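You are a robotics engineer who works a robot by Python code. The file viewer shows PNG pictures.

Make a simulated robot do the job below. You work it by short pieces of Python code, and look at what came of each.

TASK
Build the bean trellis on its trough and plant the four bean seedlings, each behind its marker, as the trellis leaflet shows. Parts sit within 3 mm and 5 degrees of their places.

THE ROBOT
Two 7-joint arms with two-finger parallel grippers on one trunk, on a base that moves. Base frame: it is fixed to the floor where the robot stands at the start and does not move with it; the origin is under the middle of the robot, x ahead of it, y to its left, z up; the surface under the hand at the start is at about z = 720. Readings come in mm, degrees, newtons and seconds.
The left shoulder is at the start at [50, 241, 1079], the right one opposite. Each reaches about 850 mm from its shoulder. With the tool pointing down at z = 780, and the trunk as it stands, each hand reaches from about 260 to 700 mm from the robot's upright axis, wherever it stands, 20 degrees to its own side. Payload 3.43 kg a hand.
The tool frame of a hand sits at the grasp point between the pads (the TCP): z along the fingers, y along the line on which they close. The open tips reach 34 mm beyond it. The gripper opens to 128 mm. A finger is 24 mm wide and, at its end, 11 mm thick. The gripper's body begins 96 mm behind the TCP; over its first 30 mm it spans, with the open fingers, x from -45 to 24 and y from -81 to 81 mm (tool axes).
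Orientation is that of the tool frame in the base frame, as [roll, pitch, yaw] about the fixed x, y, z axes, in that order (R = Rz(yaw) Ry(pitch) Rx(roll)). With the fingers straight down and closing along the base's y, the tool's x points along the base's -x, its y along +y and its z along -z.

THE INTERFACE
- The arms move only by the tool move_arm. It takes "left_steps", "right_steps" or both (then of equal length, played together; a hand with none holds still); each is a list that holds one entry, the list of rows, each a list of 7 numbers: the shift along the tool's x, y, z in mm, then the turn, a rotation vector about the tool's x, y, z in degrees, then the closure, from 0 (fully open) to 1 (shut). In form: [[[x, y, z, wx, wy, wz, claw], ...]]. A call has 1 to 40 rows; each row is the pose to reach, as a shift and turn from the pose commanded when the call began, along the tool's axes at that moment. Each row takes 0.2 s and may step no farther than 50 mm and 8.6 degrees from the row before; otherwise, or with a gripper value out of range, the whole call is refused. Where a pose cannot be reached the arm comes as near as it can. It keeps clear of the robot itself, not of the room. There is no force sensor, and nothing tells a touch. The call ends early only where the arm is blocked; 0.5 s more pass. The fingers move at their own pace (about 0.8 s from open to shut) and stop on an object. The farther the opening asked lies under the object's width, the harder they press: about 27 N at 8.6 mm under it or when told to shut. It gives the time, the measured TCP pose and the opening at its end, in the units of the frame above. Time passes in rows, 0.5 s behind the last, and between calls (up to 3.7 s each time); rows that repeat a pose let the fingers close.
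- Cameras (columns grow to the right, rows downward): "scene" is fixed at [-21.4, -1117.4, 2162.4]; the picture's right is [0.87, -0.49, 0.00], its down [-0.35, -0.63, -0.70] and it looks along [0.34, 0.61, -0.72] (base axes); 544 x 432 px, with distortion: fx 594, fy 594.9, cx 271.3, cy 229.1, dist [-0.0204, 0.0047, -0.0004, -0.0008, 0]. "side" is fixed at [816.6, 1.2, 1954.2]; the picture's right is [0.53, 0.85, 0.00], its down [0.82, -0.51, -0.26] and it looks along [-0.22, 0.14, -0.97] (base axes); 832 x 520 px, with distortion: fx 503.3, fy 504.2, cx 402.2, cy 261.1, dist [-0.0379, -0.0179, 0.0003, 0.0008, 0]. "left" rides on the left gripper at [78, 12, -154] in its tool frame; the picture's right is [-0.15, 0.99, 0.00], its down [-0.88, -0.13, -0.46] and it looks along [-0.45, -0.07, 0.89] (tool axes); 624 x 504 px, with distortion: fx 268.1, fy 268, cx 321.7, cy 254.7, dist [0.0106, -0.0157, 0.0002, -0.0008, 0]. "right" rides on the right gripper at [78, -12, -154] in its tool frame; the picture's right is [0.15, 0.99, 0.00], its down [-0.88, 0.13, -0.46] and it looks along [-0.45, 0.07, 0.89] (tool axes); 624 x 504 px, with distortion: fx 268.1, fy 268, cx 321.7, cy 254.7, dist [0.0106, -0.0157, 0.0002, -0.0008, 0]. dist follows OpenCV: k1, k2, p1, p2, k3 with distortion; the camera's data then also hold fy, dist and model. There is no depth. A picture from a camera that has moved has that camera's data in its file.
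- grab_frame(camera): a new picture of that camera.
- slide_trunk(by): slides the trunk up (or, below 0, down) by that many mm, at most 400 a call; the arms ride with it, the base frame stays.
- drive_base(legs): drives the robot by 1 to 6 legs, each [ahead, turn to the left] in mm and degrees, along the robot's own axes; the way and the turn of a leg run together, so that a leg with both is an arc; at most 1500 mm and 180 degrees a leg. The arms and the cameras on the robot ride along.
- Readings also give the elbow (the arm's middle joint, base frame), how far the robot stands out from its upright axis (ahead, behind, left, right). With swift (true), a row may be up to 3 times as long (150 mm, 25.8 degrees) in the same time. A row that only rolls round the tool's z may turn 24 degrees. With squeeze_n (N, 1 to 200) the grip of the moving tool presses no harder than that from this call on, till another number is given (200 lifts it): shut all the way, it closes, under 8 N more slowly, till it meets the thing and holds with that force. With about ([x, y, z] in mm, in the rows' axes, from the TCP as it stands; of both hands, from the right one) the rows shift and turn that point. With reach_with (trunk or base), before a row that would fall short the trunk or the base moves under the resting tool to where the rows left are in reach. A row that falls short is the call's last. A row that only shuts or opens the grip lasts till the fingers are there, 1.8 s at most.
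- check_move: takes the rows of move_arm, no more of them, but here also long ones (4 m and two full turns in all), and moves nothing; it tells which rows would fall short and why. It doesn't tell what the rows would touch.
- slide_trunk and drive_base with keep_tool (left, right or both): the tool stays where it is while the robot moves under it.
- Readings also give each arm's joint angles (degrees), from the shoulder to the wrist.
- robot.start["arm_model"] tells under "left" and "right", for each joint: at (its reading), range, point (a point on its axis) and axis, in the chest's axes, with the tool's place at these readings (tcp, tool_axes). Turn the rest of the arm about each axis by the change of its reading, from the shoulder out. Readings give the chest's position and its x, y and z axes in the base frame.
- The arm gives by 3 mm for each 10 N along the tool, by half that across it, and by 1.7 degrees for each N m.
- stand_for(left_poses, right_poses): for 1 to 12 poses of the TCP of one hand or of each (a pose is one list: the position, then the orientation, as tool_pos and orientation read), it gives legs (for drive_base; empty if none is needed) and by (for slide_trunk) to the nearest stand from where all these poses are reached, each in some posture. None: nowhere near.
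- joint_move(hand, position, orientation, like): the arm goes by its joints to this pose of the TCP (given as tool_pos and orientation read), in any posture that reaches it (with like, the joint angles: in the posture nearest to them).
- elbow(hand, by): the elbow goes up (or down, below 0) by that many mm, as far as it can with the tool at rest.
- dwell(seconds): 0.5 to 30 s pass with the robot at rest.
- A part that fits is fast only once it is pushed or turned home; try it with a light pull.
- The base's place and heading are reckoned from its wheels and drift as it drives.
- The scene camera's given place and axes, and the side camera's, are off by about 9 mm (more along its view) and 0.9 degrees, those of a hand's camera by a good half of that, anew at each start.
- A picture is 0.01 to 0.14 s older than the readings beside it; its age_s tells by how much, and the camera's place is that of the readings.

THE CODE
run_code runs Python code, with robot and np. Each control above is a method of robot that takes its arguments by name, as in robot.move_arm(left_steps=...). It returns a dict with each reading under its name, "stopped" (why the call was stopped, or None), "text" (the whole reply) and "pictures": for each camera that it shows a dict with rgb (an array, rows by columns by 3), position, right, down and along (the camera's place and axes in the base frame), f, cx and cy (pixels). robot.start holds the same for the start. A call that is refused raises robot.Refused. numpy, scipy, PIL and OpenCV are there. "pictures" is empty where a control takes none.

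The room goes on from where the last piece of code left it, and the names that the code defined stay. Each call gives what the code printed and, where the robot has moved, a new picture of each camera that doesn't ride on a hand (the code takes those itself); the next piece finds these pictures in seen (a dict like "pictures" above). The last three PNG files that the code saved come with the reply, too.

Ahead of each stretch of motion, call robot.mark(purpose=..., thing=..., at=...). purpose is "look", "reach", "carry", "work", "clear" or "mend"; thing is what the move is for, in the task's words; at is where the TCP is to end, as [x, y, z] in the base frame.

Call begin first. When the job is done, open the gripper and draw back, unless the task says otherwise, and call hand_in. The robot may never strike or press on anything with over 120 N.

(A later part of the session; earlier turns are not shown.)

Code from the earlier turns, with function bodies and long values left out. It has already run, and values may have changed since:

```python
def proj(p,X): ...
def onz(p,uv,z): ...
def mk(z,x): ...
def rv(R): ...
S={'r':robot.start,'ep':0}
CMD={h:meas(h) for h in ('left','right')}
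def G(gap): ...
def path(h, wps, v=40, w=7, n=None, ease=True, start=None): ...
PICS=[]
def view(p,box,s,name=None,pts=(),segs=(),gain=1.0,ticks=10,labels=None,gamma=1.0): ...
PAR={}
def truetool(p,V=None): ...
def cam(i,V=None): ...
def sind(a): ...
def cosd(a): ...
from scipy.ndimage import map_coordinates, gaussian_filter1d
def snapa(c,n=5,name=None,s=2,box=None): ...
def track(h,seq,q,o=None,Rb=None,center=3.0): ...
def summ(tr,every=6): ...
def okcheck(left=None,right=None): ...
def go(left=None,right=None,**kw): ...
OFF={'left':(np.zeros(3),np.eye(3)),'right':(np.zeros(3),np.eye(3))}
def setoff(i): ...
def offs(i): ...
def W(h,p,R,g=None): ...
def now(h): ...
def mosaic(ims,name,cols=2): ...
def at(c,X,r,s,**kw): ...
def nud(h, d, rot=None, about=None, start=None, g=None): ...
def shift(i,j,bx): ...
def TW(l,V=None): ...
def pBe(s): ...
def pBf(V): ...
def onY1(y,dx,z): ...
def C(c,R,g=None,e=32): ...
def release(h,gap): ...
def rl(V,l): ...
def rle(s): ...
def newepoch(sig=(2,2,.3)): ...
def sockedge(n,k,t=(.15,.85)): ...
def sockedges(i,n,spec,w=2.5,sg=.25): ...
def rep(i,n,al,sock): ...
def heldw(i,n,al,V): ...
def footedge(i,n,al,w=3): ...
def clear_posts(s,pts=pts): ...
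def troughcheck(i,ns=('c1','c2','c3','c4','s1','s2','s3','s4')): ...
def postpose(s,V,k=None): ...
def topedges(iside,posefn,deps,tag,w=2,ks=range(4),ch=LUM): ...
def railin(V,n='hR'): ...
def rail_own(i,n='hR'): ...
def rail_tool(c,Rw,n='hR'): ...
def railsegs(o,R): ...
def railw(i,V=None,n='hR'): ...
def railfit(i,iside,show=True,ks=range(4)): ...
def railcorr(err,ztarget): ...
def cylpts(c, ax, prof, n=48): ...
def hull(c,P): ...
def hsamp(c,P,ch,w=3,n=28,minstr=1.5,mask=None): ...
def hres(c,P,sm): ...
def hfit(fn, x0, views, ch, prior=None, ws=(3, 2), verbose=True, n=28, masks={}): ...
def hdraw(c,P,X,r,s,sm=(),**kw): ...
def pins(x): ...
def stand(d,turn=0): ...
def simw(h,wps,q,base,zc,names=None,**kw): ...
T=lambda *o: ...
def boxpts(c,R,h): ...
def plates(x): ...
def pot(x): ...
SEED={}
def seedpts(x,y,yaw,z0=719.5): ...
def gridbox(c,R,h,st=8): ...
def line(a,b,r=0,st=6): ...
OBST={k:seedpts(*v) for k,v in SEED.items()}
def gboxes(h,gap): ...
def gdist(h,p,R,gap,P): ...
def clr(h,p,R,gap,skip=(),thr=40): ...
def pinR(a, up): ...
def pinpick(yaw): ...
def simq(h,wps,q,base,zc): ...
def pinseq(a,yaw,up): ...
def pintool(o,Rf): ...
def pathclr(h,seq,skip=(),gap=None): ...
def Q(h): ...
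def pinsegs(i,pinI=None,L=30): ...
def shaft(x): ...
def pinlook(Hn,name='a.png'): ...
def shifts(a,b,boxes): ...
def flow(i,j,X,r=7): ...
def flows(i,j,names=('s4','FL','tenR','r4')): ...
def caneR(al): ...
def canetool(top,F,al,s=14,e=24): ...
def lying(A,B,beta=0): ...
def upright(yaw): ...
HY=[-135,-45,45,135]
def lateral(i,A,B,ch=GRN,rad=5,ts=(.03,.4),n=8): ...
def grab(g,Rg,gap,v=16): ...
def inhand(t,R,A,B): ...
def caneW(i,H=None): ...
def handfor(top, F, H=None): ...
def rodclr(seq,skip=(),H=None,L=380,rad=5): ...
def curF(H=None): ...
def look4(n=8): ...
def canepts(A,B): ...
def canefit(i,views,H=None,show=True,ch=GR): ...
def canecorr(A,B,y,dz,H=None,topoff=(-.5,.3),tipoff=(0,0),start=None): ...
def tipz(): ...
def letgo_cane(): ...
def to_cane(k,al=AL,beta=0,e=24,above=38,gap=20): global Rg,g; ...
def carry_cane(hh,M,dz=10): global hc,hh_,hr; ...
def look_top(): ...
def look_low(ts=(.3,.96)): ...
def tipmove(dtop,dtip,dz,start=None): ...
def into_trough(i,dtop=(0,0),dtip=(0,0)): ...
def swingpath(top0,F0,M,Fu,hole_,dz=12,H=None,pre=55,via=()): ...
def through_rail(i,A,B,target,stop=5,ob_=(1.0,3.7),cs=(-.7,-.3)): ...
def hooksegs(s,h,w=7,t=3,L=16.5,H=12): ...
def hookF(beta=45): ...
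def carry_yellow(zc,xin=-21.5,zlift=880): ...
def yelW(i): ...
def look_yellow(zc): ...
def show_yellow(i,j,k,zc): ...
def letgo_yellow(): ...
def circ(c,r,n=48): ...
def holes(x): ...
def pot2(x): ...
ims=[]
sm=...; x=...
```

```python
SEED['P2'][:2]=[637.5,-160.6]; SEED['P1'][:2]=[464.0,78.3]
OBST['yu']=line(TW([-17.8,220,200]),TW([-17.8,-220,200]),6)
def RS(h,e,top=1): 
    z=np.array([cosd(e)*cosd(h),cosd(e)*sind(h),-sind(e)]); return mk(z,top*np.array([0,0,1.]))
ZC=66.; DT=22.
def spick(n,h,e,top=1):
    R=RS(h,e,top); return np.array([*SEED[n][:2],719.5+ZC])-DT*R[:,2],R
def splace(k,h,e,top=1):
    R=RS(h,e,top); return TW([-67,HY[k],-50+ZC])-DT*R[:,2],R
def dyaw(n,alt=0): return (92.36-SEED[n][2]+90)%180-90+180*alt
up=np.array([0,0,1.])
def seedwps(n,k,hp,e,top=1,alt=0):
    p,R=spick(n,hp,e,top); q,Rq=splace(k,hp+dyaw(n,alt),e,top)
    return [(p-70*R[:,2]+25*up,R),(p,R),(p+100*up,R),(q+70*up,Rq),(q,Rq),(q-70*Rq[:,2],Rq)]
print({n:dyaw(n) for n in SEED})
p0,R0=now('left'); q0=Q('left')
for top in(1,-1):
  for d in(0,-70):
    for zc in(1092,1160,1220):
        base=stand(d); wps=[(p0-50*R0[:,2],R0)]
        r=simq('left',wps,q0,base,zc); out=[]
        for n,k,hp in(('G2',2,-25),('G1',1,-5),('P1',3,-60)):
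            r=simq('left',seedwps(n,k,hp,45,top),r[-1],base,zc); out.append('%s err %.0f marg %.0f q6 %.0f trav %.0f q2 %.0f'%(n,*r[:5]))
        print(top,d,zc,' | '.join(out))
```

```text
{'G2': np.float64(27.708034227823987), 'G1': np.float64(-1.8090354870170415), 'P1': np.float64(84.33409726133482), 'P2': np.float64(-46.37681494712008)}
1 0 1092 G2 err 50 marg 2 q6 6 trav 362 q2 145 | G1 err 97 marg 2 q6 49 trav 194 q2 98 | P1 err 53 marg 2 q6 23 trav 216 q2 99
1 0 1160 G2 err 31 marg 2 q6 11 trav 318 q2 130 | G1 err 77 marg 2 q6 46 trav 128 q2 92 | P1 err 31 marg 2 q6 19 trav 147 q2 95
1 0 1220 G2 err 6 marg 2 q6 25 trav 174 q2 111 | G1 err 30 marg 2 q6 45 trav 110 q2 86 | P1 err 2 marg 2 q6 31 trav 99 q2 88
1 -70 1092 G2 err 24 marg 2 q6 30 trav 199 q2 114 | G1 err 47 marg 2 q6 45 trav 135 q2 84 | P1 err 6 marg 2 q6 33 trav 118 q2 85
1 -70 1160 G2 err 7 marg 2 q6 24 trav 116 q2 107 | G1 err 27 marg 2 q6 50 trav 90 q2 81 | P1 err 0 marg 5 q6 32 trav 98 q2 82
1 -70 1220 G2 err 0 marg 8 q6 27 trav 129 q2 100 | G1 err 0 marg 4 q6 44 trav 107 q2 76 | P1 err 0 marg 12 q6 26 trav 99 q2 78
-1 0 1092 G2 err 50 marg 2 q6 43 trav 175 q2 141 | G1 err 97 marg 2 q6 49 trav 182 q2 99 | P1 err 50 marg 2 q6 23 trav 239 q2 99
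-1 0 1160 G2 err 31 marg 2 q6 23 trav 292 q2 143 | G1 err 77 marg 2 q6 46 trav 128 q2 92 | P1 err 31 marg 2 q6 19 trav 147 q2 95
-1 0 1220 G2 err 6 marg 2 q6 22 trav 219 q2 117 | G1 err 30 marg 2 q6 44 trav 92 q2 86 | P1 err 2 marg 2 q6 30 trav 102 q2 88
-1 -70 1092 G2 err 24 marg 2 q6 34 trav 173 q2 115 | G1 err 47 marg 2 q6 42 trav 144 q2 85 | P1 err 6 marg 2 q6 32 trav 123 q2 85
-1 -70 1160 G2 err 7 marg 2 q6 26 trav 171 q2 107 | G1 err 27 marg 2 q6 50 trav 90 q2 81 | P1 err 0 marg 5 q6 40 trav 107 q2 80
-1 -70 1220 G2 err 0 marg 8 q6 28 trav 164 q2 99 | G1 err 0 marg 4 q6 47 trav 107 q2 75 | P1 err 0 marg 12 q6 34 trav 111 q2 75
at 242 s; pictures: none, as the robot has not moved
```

```python
base=stand(0); zc=1092
for top in(1,-1):
  for k,hp,alt in((0,-10,0),(0,0,0),(0,10,0),(0,-90,1),(0,-105,1),(3,-90,1),(3,-105,1)):
    r=simq('left',[(p0-50*R0[:,2],R0)]+seedwps('P2',k,hp,45,top,alt),q0,base,zc); print('L',top,k,hp,'err %.0f marg %.0f q6 %.0f trav %.0f q2 %.0f'%r[:5],r[-1].round())
  for k,hp in((0,50),(0,60),(0,70),(0,80)):
    r=simq('right',seedwps('P2',k,hp,45,top),Q('right'),base,zc); print('R',top,k,hp,'err %.0f marg %.0f q6 %.0f trav %.0f q2 %.0f'%r[:5],r[-1].round())
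simw('right',seedwps('P2',0,70,45,-1),Q('right'),base,zc)
simw('right',seedwps('P2',0,70,45,1),Q('right'),base,zc)
simw('left',[(p0-50*R0[:,2],R0)]+seedwps('P2',0,-100,45,1,1),q0,base,zc)
print(PAR['he_left'],PAR['he_right'])
print([ (i,PICS[i]['ep'],truetool(PICS[i])[0].round().tolist()) for i in range(228) if PICS[i]['cam']=='right' and 'n%d'%i in PAR])
```

```text
L 1 0 -10 err 41 marg 2 q6 13 trav 194 q2 91 [ 130.   77. -145.  122.   76.  -28. -170.]
L 1 0 0 err 10 marg 2 q6 17 trav 209 q2 91 [ 132.   80. -145.  122.   80.  -30. -170.]
L 1 0 10 err 0 marg 2 q6 34 trav 221 q2 91 [  89.   83.  -98.  127.   65.  -41. -153.]
L 1 0 -90 err 96 marg 2 q6 2 trav 425 q2 93 [ 109.   19. -120.  107. -109.   96.  139.]
L 1 0 -105 err 72 marg 2 q6 4 trav 417 q2 95 [ 107.   30. -118.  120. -122.   95.  131.]
L 1 3 -90 err 96 marg 2 q6 3 trav 391 q2 93 [  96.   77. -106.  126. -139.   93.  105.]
L 1 3 -105 err 72 marg 2 q6 10 trav 381 q2 95 [ 102.   91. -112.  132. -142.   78.   88.]
R 1 0 50 err 38 marg 2 q6 44 trav 215 q2 72 [  80.  -21.  -90.   75. -144.   85.   84.]
R 1 0 60 err 0 marg 3 q6 49 trav 192 q2 72 [  83.  -15.  -92.   82. -140.   77.   79.]
R 1 0 70 err 0 marg 9 q6 49 trav 187 q2 72 [  87.   -8.  -95.   87. -136.   67.   73.]
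R 1 0 80 err 0 marg 10 q6 45 trav 172 q2 71 [  86.   -2.  -94.   89. -132.   59.   60.]
L -1 0 -10 err 0 marg 12 q6 37 trav 285 q2 91 [ 69.  82. -75. 111. 103. -43. -26.]
L -1 0 0 err 0 marg 10 q6 33 trav 272 q2 91 [ 75.  84. -82. 120.  85. -39.  -1.]
L -1 0 10 err 0 marg 3 q6 37 trav 259 q2 91 [ 77.  83. -86. 127.  65. -42.  27.]
L -1 0 -90 err 0 marg 8 q6 51 trav 215 q2 91 [  99.   23. -108.  107.   62. -106.  135.]
L -1 0 -105 err 0 marg 11 q6 54 trav 226 q2 91 [  95.   34. -104.  120.   51. -104.  124.]
L -1 3 -90 err 0 marg 13 q6 51 trav 182 q2 91 [ 79.  78. -88. 127.  39. -95. 102.]
L -1 3 -105 err 0 marg 12 q6 55 trav 191 q2 91 [ 36.  91. -46. 132.  38. -77.  89.]
R -1 0 50 err 50 marg 2 q6 0 trav 172 q2 76 [  80.  -21.  -90.   75. -144.   85.  -96.]
R -1 0 60 err 60 marg 2 q6 0 trav 194 q2 77 [  88.  -15.  -97.   82. -136.   74.  -97.]
R -1 0 70 err 87 marg 2 q6 2 trav 203 q2 78 [ 105.  -13. -112.   87. -123.   52.  -93.]
R -1 0 80 err 100 marg 2 q6 3 trav 247 q2 78 [ 113.  -11. -121.   89. -118.   35.  -97.]
  0        err  86.7 marg   2 [ 120.   47. -145.  112. -109.    5. -170.] elb [ 270. -459. 1187.] |q6|min 5
  1        err  26.7 marg   2 [ 104.   33. -145.   81. -162.  -33. -115.] elb [ 345. -409. 1139.] |q6|min 2
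  2        err  46.5 marg   2 [ 115.   36. -145.   85. -162.  -38. -108.] elb [ 322. -418. 1185.] |q6|min 34
  3        err   0.2 marg   3 [ 112.  -20. -120.   72. -106.   41. -102.] elb [ 398. -131. 1189.] |q6|min 4
  4        err   0.0 marg   3 [  99.  -20. -120.   69. -120.   43.  -98.] elb [ 412. -134. 1126.] |q6|min 42
  5        err   0.0 marg   7 [ 105.  -13. -112.   87. -123.   52.  -93.] elb [ 413. -173. 1163.] |q6|min 48
  0        err   0.2 marg   9 [ 73.  52. -74.  84. -64.  63. -57.] elb [ 272. -470. 1038.] |q6|min 63
  1        err   0.0 marg  55 [ 66.  43. -75.  80. -69.  56. -58.] elb [ 297. -441. 1000.] |q6|min 56
  2        err   0.0 marg  53 [ 79.  46. -77.  84. -65.  62. -50.] elb [ 300. -453. 1052.] |q6|min 58
  3        err   0.0 marg   9 [  88.  -14.  -93.   72. -130.   62.   64.] elb [ 420. -166. 1083.] |q6|min 49
  4        err   0.0 marg   9 [  79.  -14.  -95.   69. -139.   59.   65.] elb [ 414. -163. 1033.] |q6|min 59
  5        err   0.0 marg  12 [  87.   -8.  -95.   87. -136.   67.   73.] elb [ 423. -196. 1074.] |q6|min 63
  0        err   0.0 marg  30 [ 98.  91. -72. 114.  74. -76. -55.] elb [ 261.  571. 1100.] |q6|min 72
  1        err  70.8 marg   2 [ 110.    9. -140.   69.    6.   42.  -89.] elb [ 490.  255. 1185.] |q6|min 17
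  2        err   0.2 marg   9 [  97.    3. -135.   59.   -0.   38.  -87.] elb [ 500.  217. 1118.] |q6|min 38
  3        err   0.2 marg  13 [ 108.    6. -131.   65.   -5.   43.  -76.] elb [ 491.  235. 1178.] |q6|min 39
  4        err   0.2 marg   2 [ 107.   33. -115.  112.   60.  -94.  -57.] elb [ 477.  373. 1164.] |q6|min 5
  5        err   0.0 marg  24 [ 100.   30. -119.  109.   52.  -91.  -51.] elb [ 488.  360. 1128.] |q6|min 91
  6        err   0.0 marg  19 [ 107.   26. -117.  116.   62.  -96.  -46.] elb [ 486.  340. 1168.] |q6|min 94
[-0.86  1.16 -7.14 -0.43 -0.81  0.72] [ 2.55 -1.38 -3.34  0.35 -0.55  0.57]
[(3, 0, [438.0, -46.0, 1012.0]), (4, 0, [601.0, -90.0, 994.0]), (7, 0, [761.0, -144.0, 945.0]), (33, 0, [451.0, -270.0, 1035.0]), (78, 3, [432.0, -293.0, 1046.0])]
at 242 s; pictures: none, as the robot has not moved
```

```python
def floorsamp(i,k,ch=np.array([1,0,-1.])):
    c=cam(i); img=np.asarray(c['rgb'],np.float32)@ch.astype(np.float32); lum=np.asarray(c['rgb'],np.float32).mean(2)
    o=TW([-67,HY[k],0]); v=o-c['position']; a0=np.arctan2(v[1],v[0]); zs=np.arange(-70,-30,1.); pr=[];pl=[]
    for z in zs:
        a=a0+np.radians(np.linspace(-35,35,15)); X=o+np.c_[28*np.cos(a),28*np.sin(a),z+0*a]; uv=proj(c,X); pr.append(map_coordinates(img,[uv[:,1],uv[:,0]],order=1).mean()); pl.append(map_coordinates(lum,[uv[:,1],uv[:,0]],order=1).mean())
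    g=np.gradient(gaussian_filter1d(np.array(pl),1.5)); g2=np.gradient(gaussian_filter1d(np.array(pr),1.5)); print(i,k,'lum edge',zs[g.argmin()],'colour edge',zs[g2.argmin()],np.round(pl[10:32:2]))
for i,k in((224,2),(224,1),(206,2),(206,3),(206,1),(224,3),(77,3),(77,2)): floorsamp(i,k)
print(now('right'), S['r']['right_tool_pos'] if 'right_tool_pos' in S['r'] else list(S['r'].keys()))
```

```text
224 2 lum edge -57.0 colour edge -54.0 [14. 12. 10.  8.  6.  5.  4.  4.  5.  5.  6.]
224 1 lum edge -53.0 colour edge -52.0 [19. 17. 14. 11.  8.  5.  3.  3.  3.  3.  4.]
206 2 lum edge -55.0 colour edge -54.0 [15. 13. 11.  8.  6.  5.  4.  3.  4.  4.  5.]
206 3 lum edge -60.0 colour edge -54.0 [11. 10.  8.  7.  6.  5.  5.  4.  4.  5.  5.]
206 1 lum edge -52.0 colour edge -51.0 [25. 25. 24. 22. 20. 17. 16. 17. 18. 20. 22.]
224 3 lum edge -63.0 colour edge -58.0 [10.  8.  7.  7.  6.  6.  6.  6.  7.  8.  8.]
77 3 lum edge -59.0 colour edge -52.0 [16. 14. 12. 11.  9.  8.  6.  6.  6.  6.  6.]
77 2 lum edge -63.0 colour edge -53.0 [14. 13. 12. 11. 10.  9.  8.  7.  7.  7.  8.]
(array([ 498.64, -307.49, 1047.  ]), array([[-0.67,  0.15,  0.72],
       [ 0.1 ,  0.99, -0.11],
       [-0.73,  0.  , -0.68]])) [502.7, -306.4, 1046.1]
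at 242 s; pictures: none, as the robot has not moved
```

```python
FLOOR=-50.5
def splace(k,h,e,top=1):
    R=RS(h,e,top); return TW([-67,HY[k],FLOOR+ZC])-DT*R[:,2],R
for n in('P1','P2'): OBST[n]=seedpts(*SEED[n])
setoff(227); print(OFF['right'][0],rv(OFF['right'][1]))
hp=75; pP,RP=spick('P2',hp,45,1)
sr=path('right',[W('right',pP-130*RP[:,2]+10*up,RP,G(72)),W('right',pP-70*RP[:,2],RP,G(72))],v=40,w=7.5)
print(len(sr),pathclr('right',sr)); summ(track('right',sr,Q('right')),4)
print([s[1][:,2].round(2).tolist() for s in sr[::4]])
p0,R0=now('left'); Rw=RS(-25.3,45,-1); pw=np.array([600,380,955.])
st=(CMD['left'][0],CMD['left'][1],G(28))
sl=path('left',[W('left',p0-48*R0[:,2],R0,G(28)),W('left',p0-75*R0[:,2]+[-10,-5,-10],R0,G(34)),W('left',pw,Rw,G(72))],v=22,w=6.5,start=st)
print(len(sl),pathclr('left',sl[2:])); summ(track('left',sl,Q('left')),4)
print(okcheck(sl,sr))
```

```text
[ 2.9   1.48 -1.77] [0.2  0.05 0.04]
20 {'P2': (13.1, 2)}
  max err 0.2 min margin 9 min elbow z 1034
      [ 110.   73.  -82.  135. -106.   83. -115.] [ 162. -512. 1133.] 0.1
      [ 116.   65.  -91.  118.  -90.   84. -100.] [ 199. -499. 1158.] 0.1
      [113.  60. -94. 102. -76.  81. -89.] [ 227. -489. 1158.] 0.0
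      [101.  57. -90.  88. -65.  78. -79.] [ 252. -483. 1127.] 0.0
      [ 84.  54. -82.  78. -56.  73. -69.] [ 268. -476. 1073.] 0.2
      [ 73.  48. -77.  77. -60.  66. -67.] [ 285. -459. 1034.] 0.0
[[0.7, -0.1, -0.71], [0.5, -0.0, -0.87], [0.31, 0.19, -0.93], [0.2, 0.43, -0.88], [0.18, 0.66, -0.73]]
16 {'rail': (35.0, 2), 'c4': (36.8, 2)}
  max err 0.1 min margin 17 min elbow z 1100
      [ 97.  88. -77. 111.  71. -71. -53.] [ 274.  567. 1100.] 0.0
      [ 93.  95. -64. 120.  79. -79. -46.] [ 240.  574. 1101.] 0.0
      [ 85.  99. -58. 122.  88. -75. -25.] [ 219.  577. 1106.] 0.1
      [ 73. 106. -59. 125.  94. -57.  -5.] [ 184.  576. 1122.] 0.1
      [ 68. 109. -67. 127.  93. -43.   6.] [ 173.  575. 1130.] 0.1
True
at 242 s; pictures: scene, side
```

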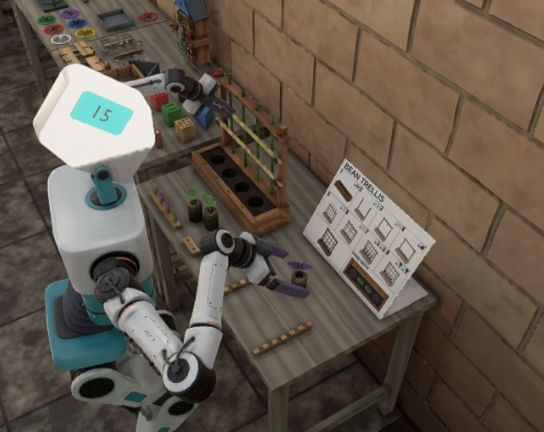

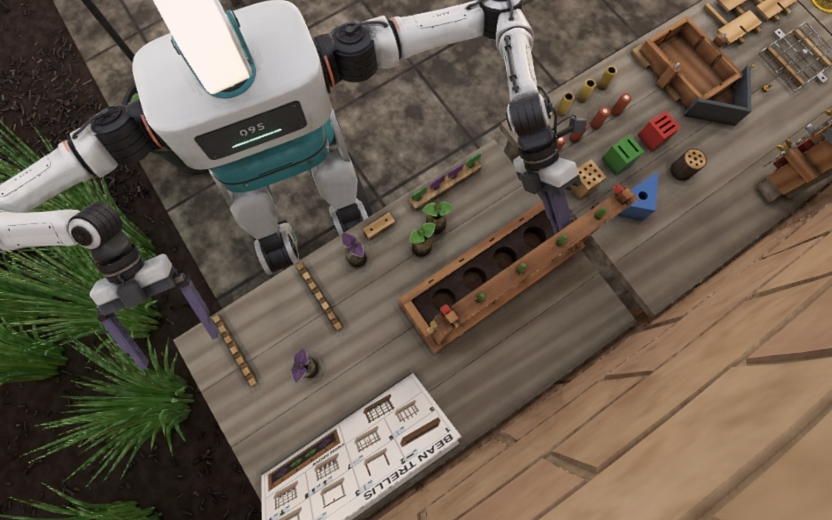

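```python
robot.mark(purpose='clear',thing='yellow cane',at=pw.tolist())
a=nud('left',[0,-.8,0]); b=nud('left',[0,0,-.5],start=a,g=G(28))
go(left=[a,a,b,b,b],quiet=True); print(S['r']['left_finger_gap'],S['r']['clock'])
ids=look4(6); print(ids)
mosaic([view(cam(224),(180,20,560,260),2.4,ticks=20),view(cam(ids[0]),(180,20,560,260),2.4,ticks=20,segs=[[TW([-17.8,220,200]),TW([-17.8,-100,200])]])],'a.png',2)
print(truetool(PICS[224])[0],truetool(PICS[ids[0]])[0]); flows(225,ids[1])
```

```text
28.0 243.3
[228, 229, 230, 231]
[ 698.7   436.16 1017.91] [ 698.55  435.92 1017.5 ]
   s4 [ 0.   -0.01] 0.01 mm along x -0.0
   FL [-2.15  2.17] 0.57 mm along x 0.8
   tenR [ 0.04 -0.07] 0.1 mm along x -0.1
   r4 [-0.    0.03] 0.03 mm along x 0.0
at 243 s; pictures: scene, side, a.png
```

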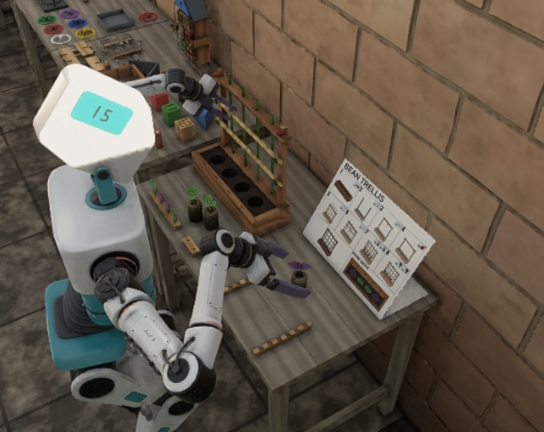

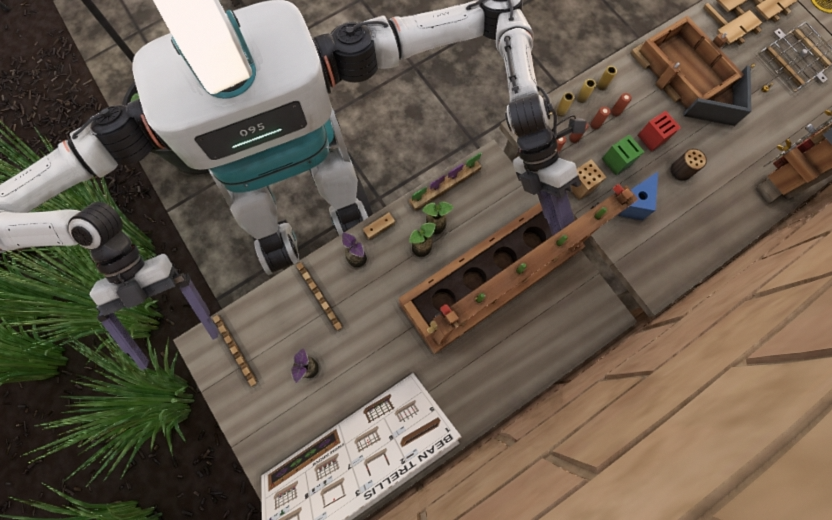

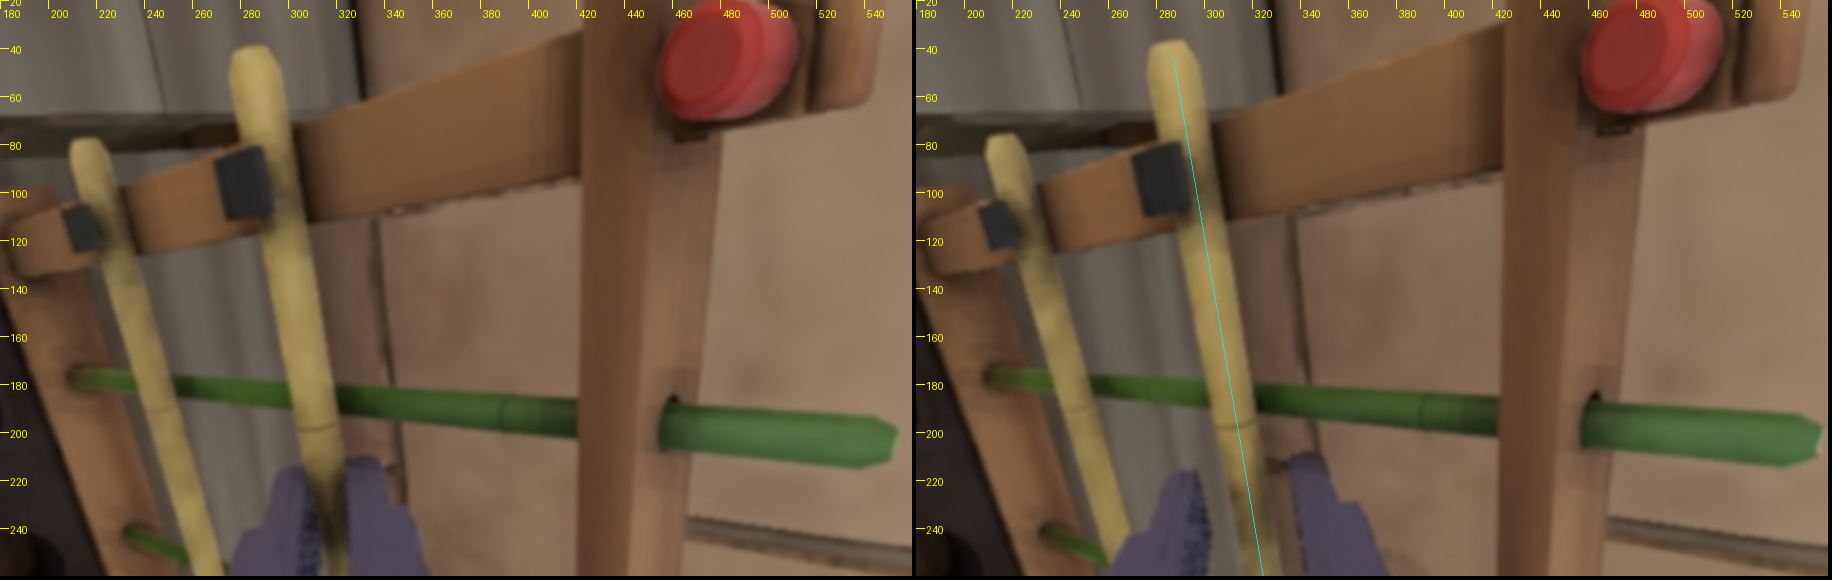

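```python
sl=path('left',[W('left',p0-48*R0[:,2],R0,G(28)),W('left',p0-75*R0[:,2]+[-10,-5,-10],R0,G(34)),W('left',pw,Rw,G(72))],v=22,w=6.5)
robot.mark(purpose='reach',thing='purple bean seedling',at=pP.tolist())
go(left=sl,right=sr)
ids=look4(6); print(ids); il,isd,isc,ir=ids
print(offs(il)[0],rv(offs(il)[1]),offs(ir)[0],rv(offs(ir)[1]))
view(cam(il),(0,0,624,504),1.6,name='a.png',ticks=50,segs=[circ(TW([-67,y,-6]),28) for y in HY])
x,y,yaw=SEED['P2']
im=hdraw(cam(ir),pot2([x,y,24,24,76]),[x,y,800],130,4,ticks=20,segs=[np.array([[x+38*s*cosd(yaw),y+38*s*sind(yaw),839] for s in(-1,1)])]); im.save('b.png')
view(cam(ir),(0,0,624,504),1.6,name='c.png',ticks=50,segs=[circ(TW([-67,y,-6]),28) for y in HY]+[[TW([-130,-220,0]),TW([-130,220,0])],[TW([-130,-220,0]),TW([20,-220,0])]])
```

```text
left tcp [598.8 380.5 954.1] err [ 1.82  3.93 -1.7 ] rot err [0.01, 0.09, 0.01] gap 71.7 q [98.0, 107.1, -89.8, 125.6, 89.7, -52.7, 4.2] elb [174.7, 573.7, 1079.8]
right tcp [ 621.6 -222.2  849.3] err [ 2.64  2.26 -3.03] rot err [0.43, 0.14, 0.34] gap 72.0 q [79.4, 48.2, -86.7, 76.3, -53.7, 62.7, -69.8] elb [293.9, -461.9, 1050.0]
t 248.1 chest [105.8, 37.8, 1090.0] base [104.8, 37.3, -9.7]
[232, 233, 234, 235]
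[ 1.58  4.4  -1.29] [ 0.04  0.05 -0.07] [ 3.    2.21 -2.81] [0.42 0.12 0.29]
at 248 s; pictures: scene, side, a.png, b.png, c.png
```

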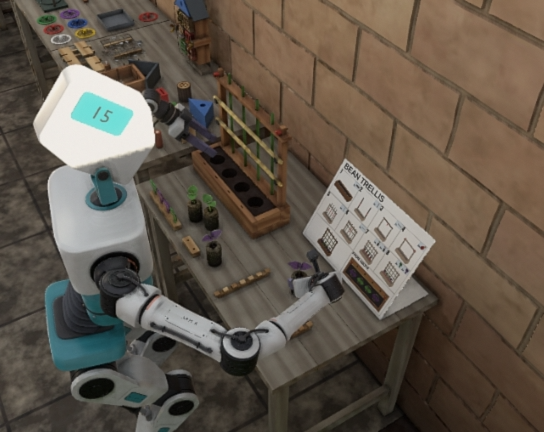

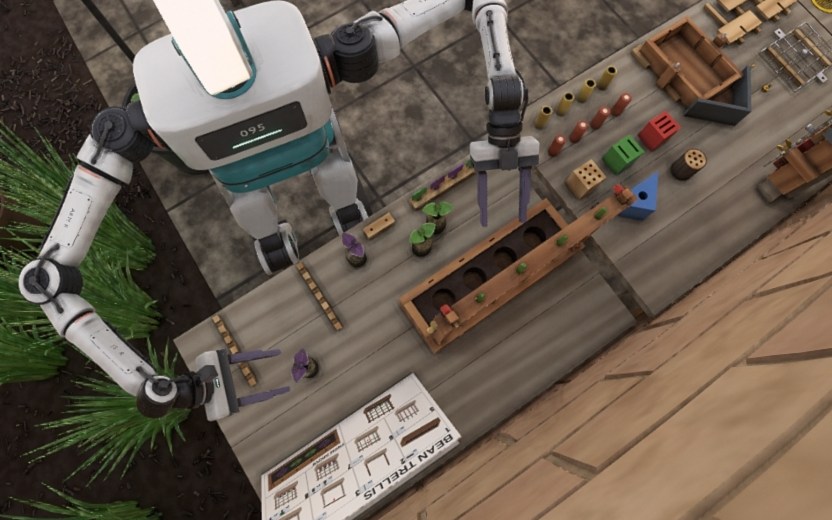

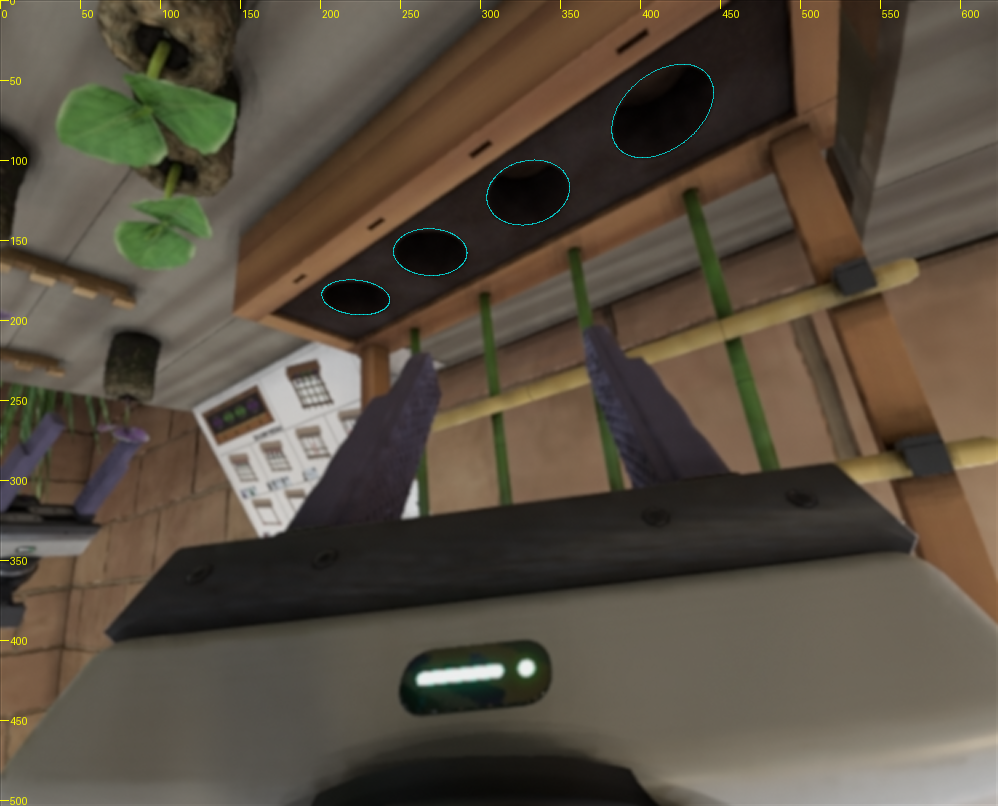

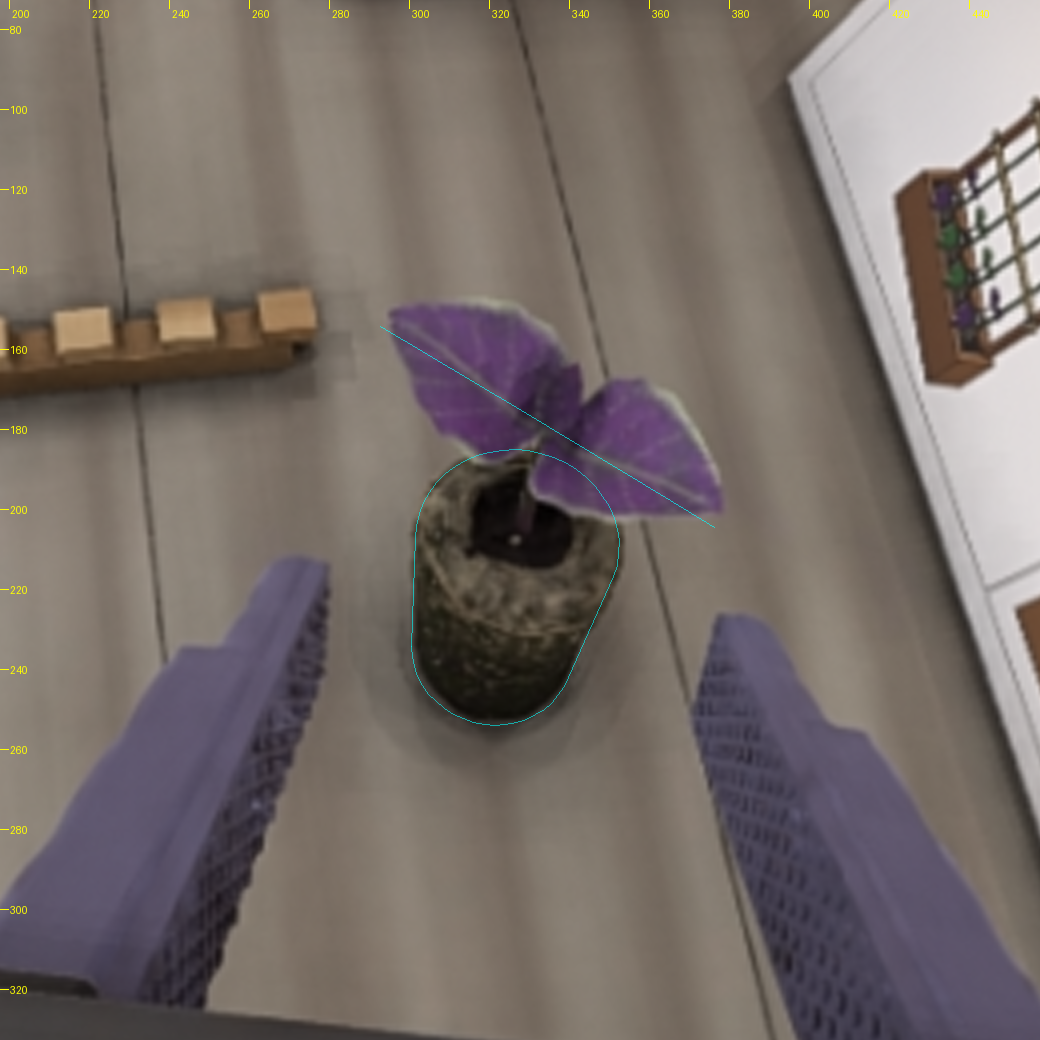

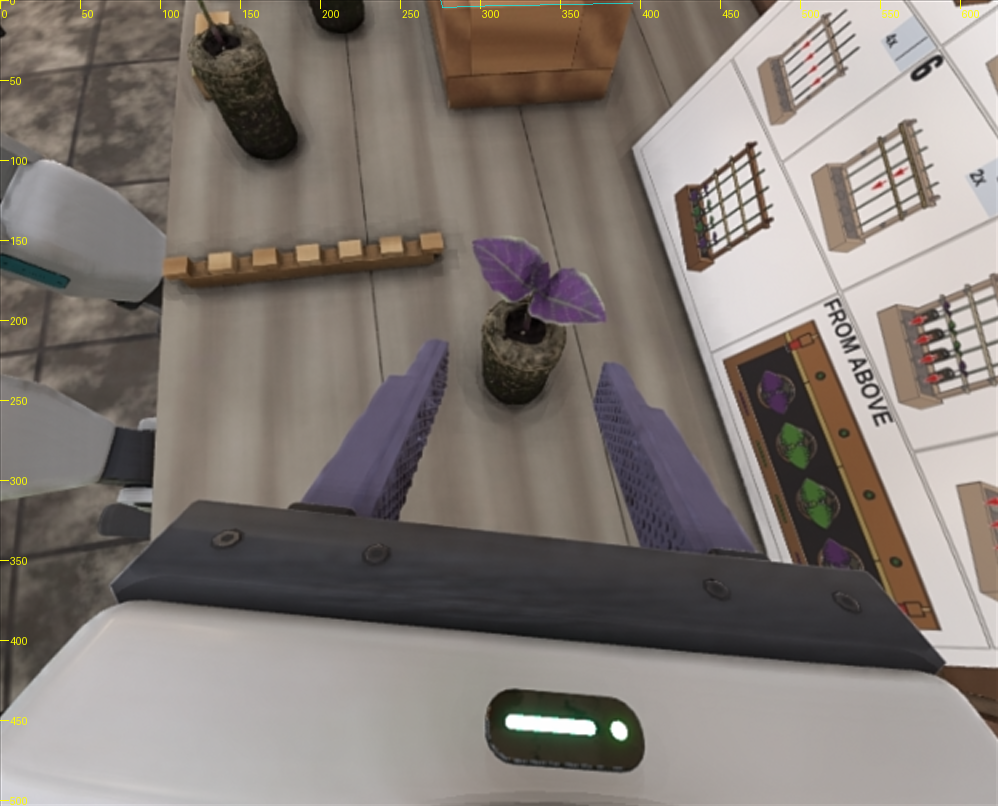

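```python
DK=-np.array([0,.2,.8])
for vs in([235],[235,227],[235,227,232,233]):
    x,sm=hfit(pot2,[637.5,-160.6,24,24,76],[(cam(i),[0]) for i in vs],DK,prior=[50,50,1,1,1],n=48,verbose=False); print(vs,x)
a=T((235,(294.5,151.5)),(227,(487.5,130)));b=T((235,(378.3,200.3)),(227,(431.7,156.3)));print(a,b); d=a[0]-b[0]; print(np.degrees(np.arctan2(d[1],d[0])),np.linalg.norm(d),(a[0]+b[0])/2)
troughcheck(232,('s1','s2','s3','s4'))
a=onz(cam(235),np.array((294.5,151.5)),840);b=onz(cam(235),np.array((378.3,200.3)),840);d=a-b;print(np.degrees(np.arctan2(d[1],d[0])),np.linalg.norm(d),(a+b)/2)
mosaic([view(cam(227),(420,110,500,170),10),view(cam(235),(285,140,385,215),8),at(cam(232),[637,-160,790],45,8)],'a.png',2)
```

```text
[235] [ 637.72 -160.25   23.08   25.17   74.56]
[235, 227] [ 637.73 -160.59   23.11   24.99   76.6 ]
[235, 227, 232, 233] [ 637.6  -160.56   23.     25.06   75.56]
(array([ 610.11, -136.64,  843.92]), [array([ 0. , -0.4]), array([-0.2, -0.2])]) (array([ 667.36, -183.4 ,  841.7 ]), [array([ 0. , -0.5]), array([-0.2, -0.1])])
140.7586526306112 73.95022407117584 [ 638.74 -160.02  842.81]
trough {'s1': [0.5, 0.3], 's2': [0.1, 0.2], 's3': [-0.1, -0.1], 's4': [-0.0, -0.1]}
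139.61490925384743 75.56571810335869 [ 639.2  -158.44  840.  ]
at 248 s; pictures: a.png
```

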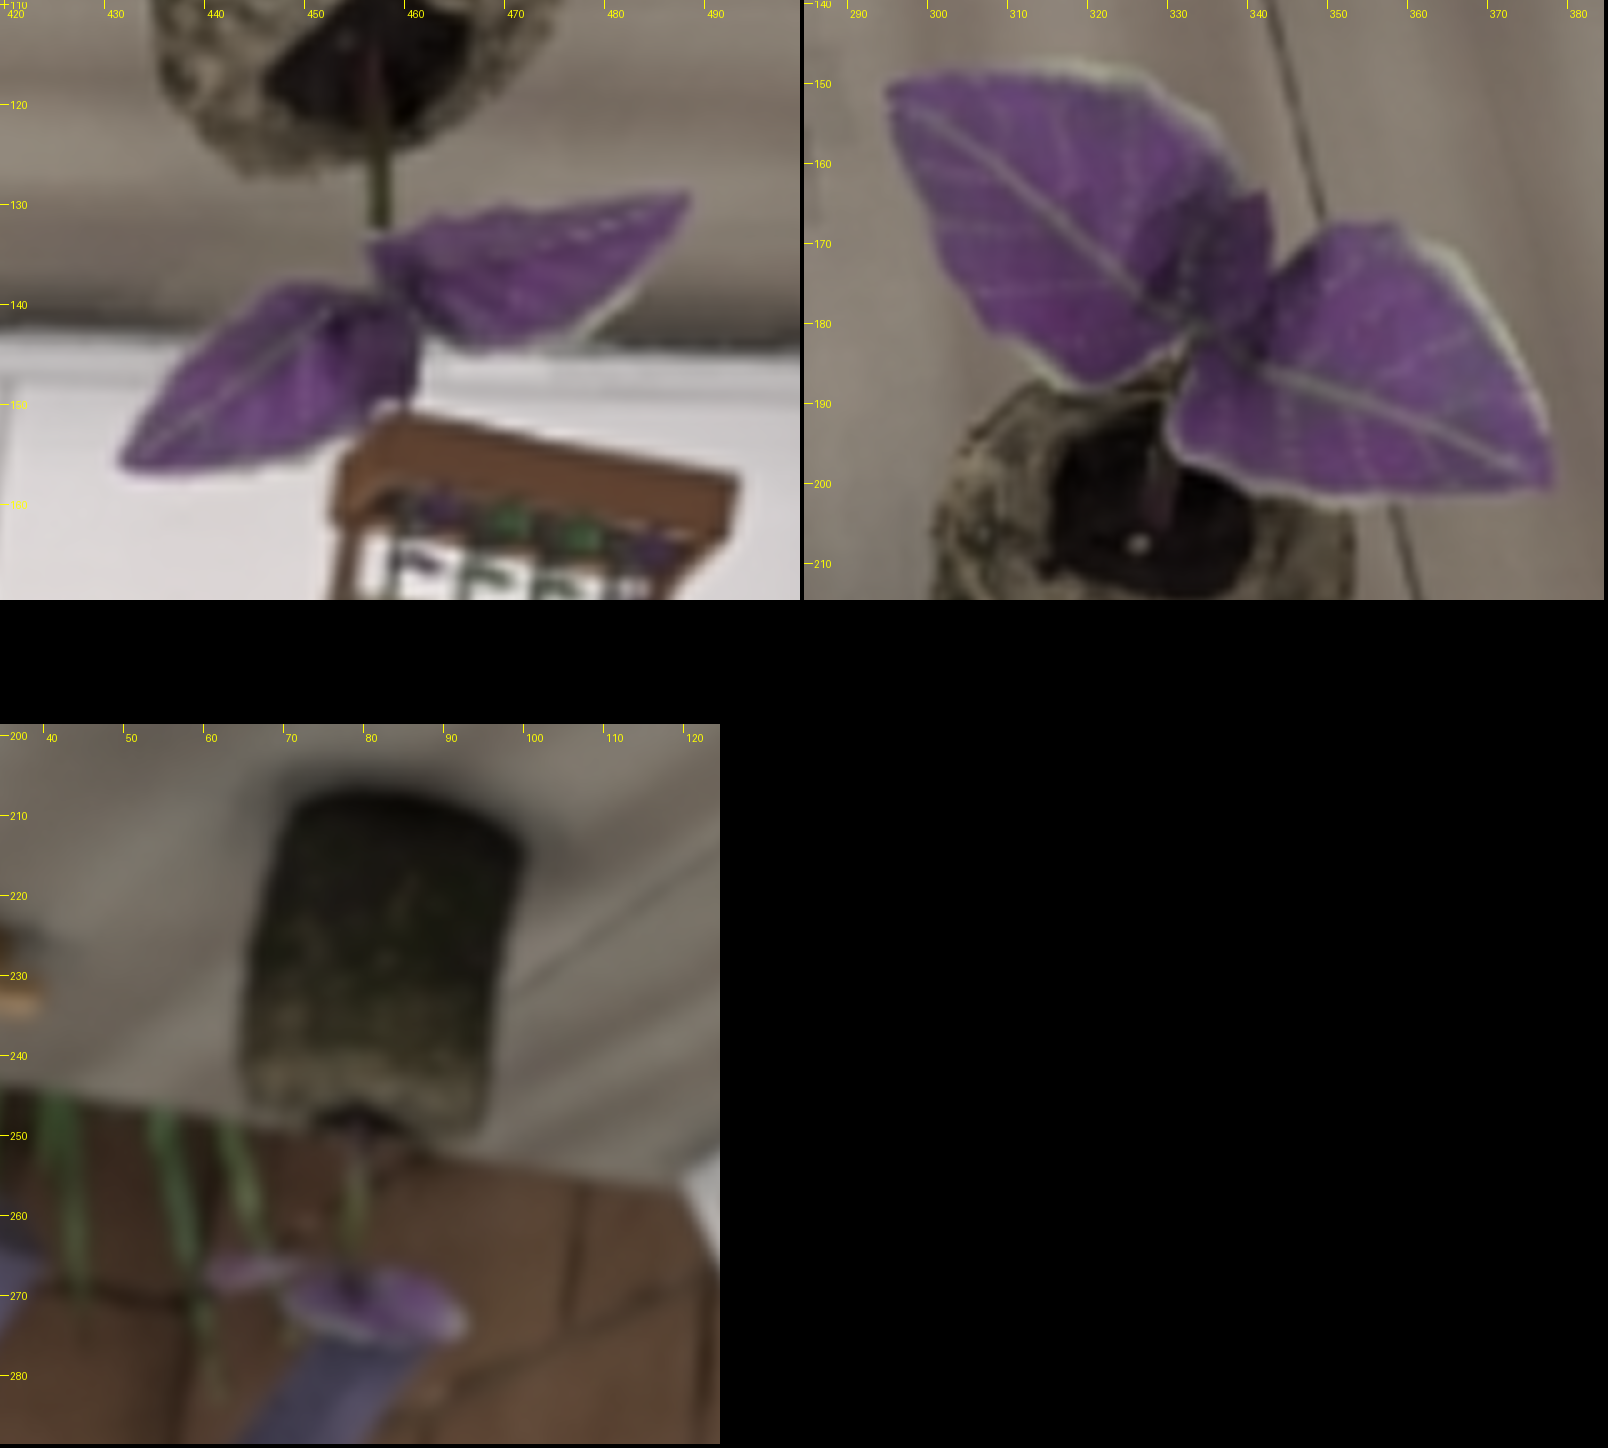

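```python
SEED['P2'][:]=[637.7,-160.5,140.0]; ZC=65.5; DT=22.5
setoff(235); pP,RP=spick('P2',hp,45,1)
seq=path('right',[W('right',pP,RP,G(66))],v=18); print(pathclr('right',seq))
robot.mark(purpose='reach',thing='purple bean seedling',at=pP.tolist())
go(right=seq)
i=snapa('right',5)['id']; t,R=truetool(PICS[i]); print(i,t-pP,rv(R@RP.T))
x,y,yaw=SEED['P2']
hdraw(cam(i),pot2([x,y,23,25,76]),[x,y,800],130,4,ticks=20).save('b.png')
```

```text
{'P2': (5.7, 3)}
right tcp [ 633.5 -175.4  800.9] err [ 1.91  2.17 -2.82] rot err [-0.01, 0.08, 0.31] gap 67.0 q [75.3, 41.6, -88.3, 74.8, -57.1, 55.6, -68.2] elb [314.2, -439.3, 1028.1]
t 249.7 chest [105.8, 37.7, 1090.0] base [104.8, 37.3, -9.7]
236 [-0.63 -0.01  0.52] [-0.43 -0.04  0.01]
at 250 s; pictures: scene, side, b.png
```

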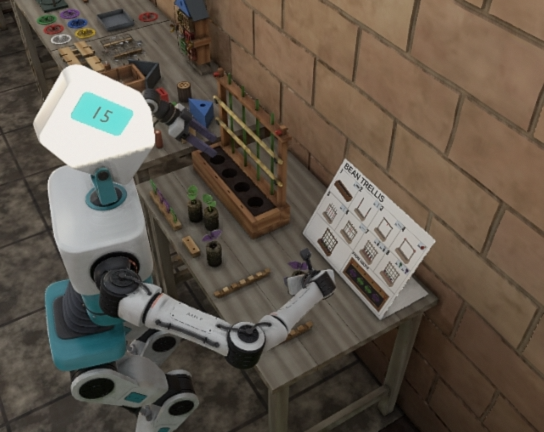

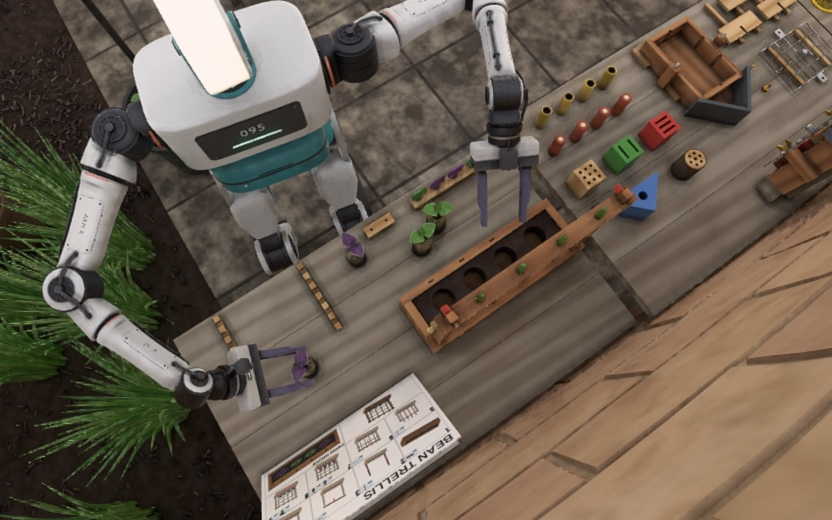

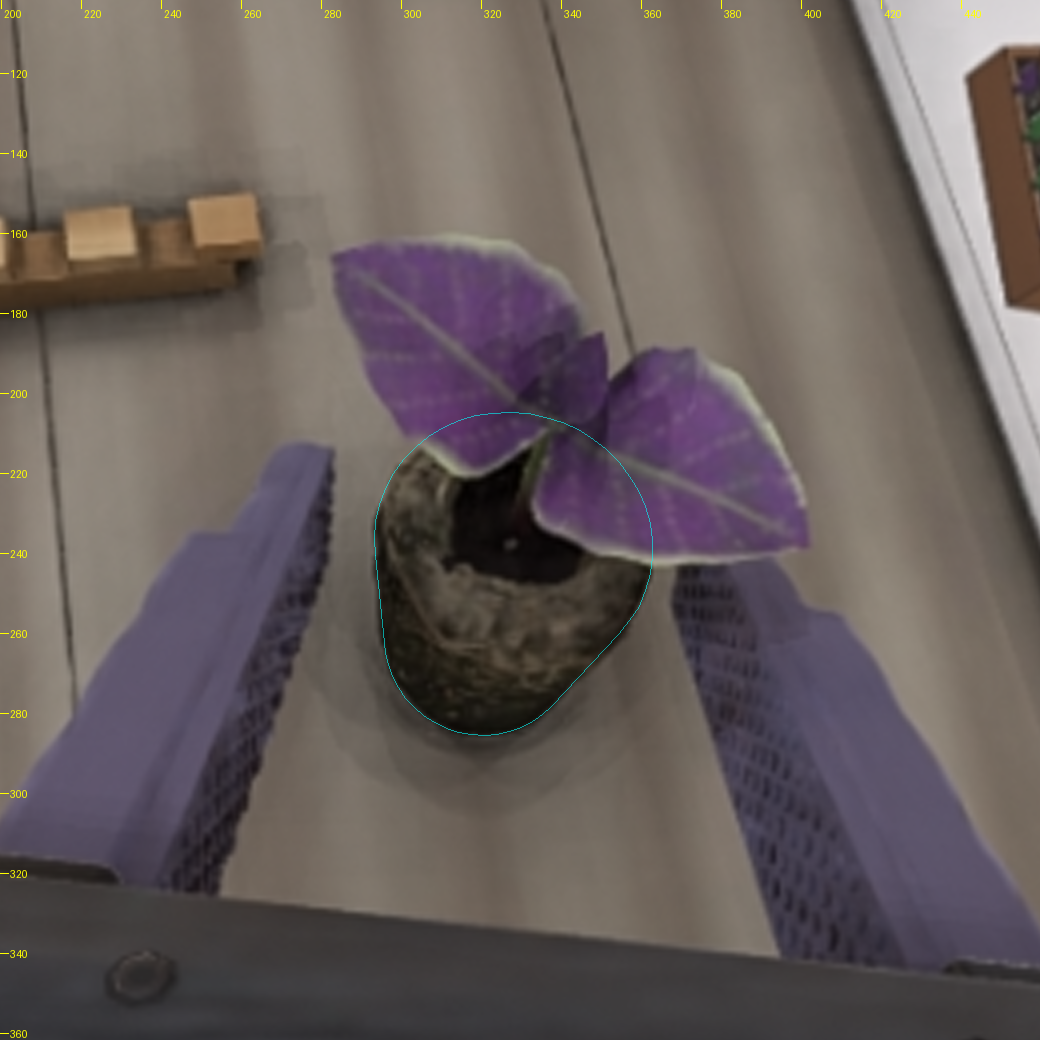

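```python
def fing(i,gap):
    t,R=truetool(PICS[i]); out=[]
    for k in(-1,1):
        P=np.array([[12,0,-60],[12,0,34],[-12,0,34],[-12,0,-60]],float)+[0,k*gap/2,0]; out.append({'s':t+P@R.T,'c':(255,255,0,200)})
    return out
print(S['r']['right_finger_gap'])
hdraw(cam(236),pot2([x,y,23,25,76]),[x,y,790],75,7,ticks=10,segs=fing(236,66.5),gamma=.7).save('b.png')
```

```text
67.0
at 250 s; pictures: b.png
```

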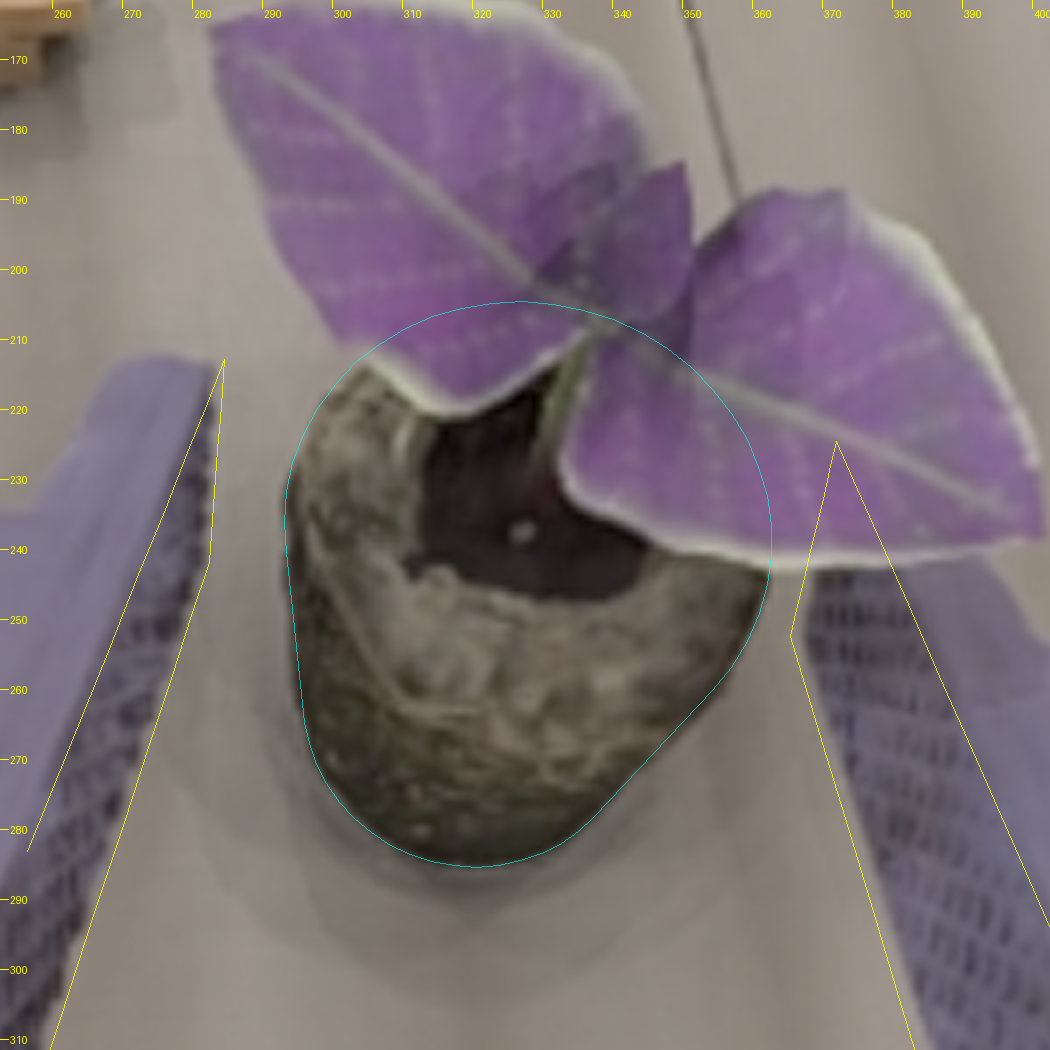

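```python
go(right=[(CMD['right'][0],CMD['right'][1],1.0)],squeeze_n=12)
i=snapa('right',5)['id']; t,R=truetool(PICS[i]); print(i,t-pP,rv(R@RP.T))
print(shift(236,i,(300,215,355,275)),shift(236,i,(285,160,400,215)),shift(236,i,(200,140,270,180)))
hdraw(cam(i),pot2([x,y,23,25,76]),[x,y,790],75,7,ticks=10,segs=fing(i,S['r']['right_finger_gap']+1.5),gamma=.7).save('b.png')
```

```text
right tcp [ 633.  -175.5  801.9] err [ 1.41  2.07 -1.82] rot err [-0.01, 0.08, 0.31] gap 45.3 q [75.3, 41.6, -88.3, 74.8, -57.1, 55.6, -68.1] elb [314.2, -439.3, 1028.1]
t 251.6 chest [105.8, 37.8, 1090.0] base [104.8, 37.3, -9.7]
237 [-0.82  0.38  1.3 ] [-0.42 -0.03 -0.01]
(np.float64(-0.75), np.float64(0.75), 0.85) (np.float64(-1.0), np.float64(0.5), 0.9) (np.float64(0.0), np.float64(0.75), 0.99)
at 252 s; pictures: scene, side, b.png
```

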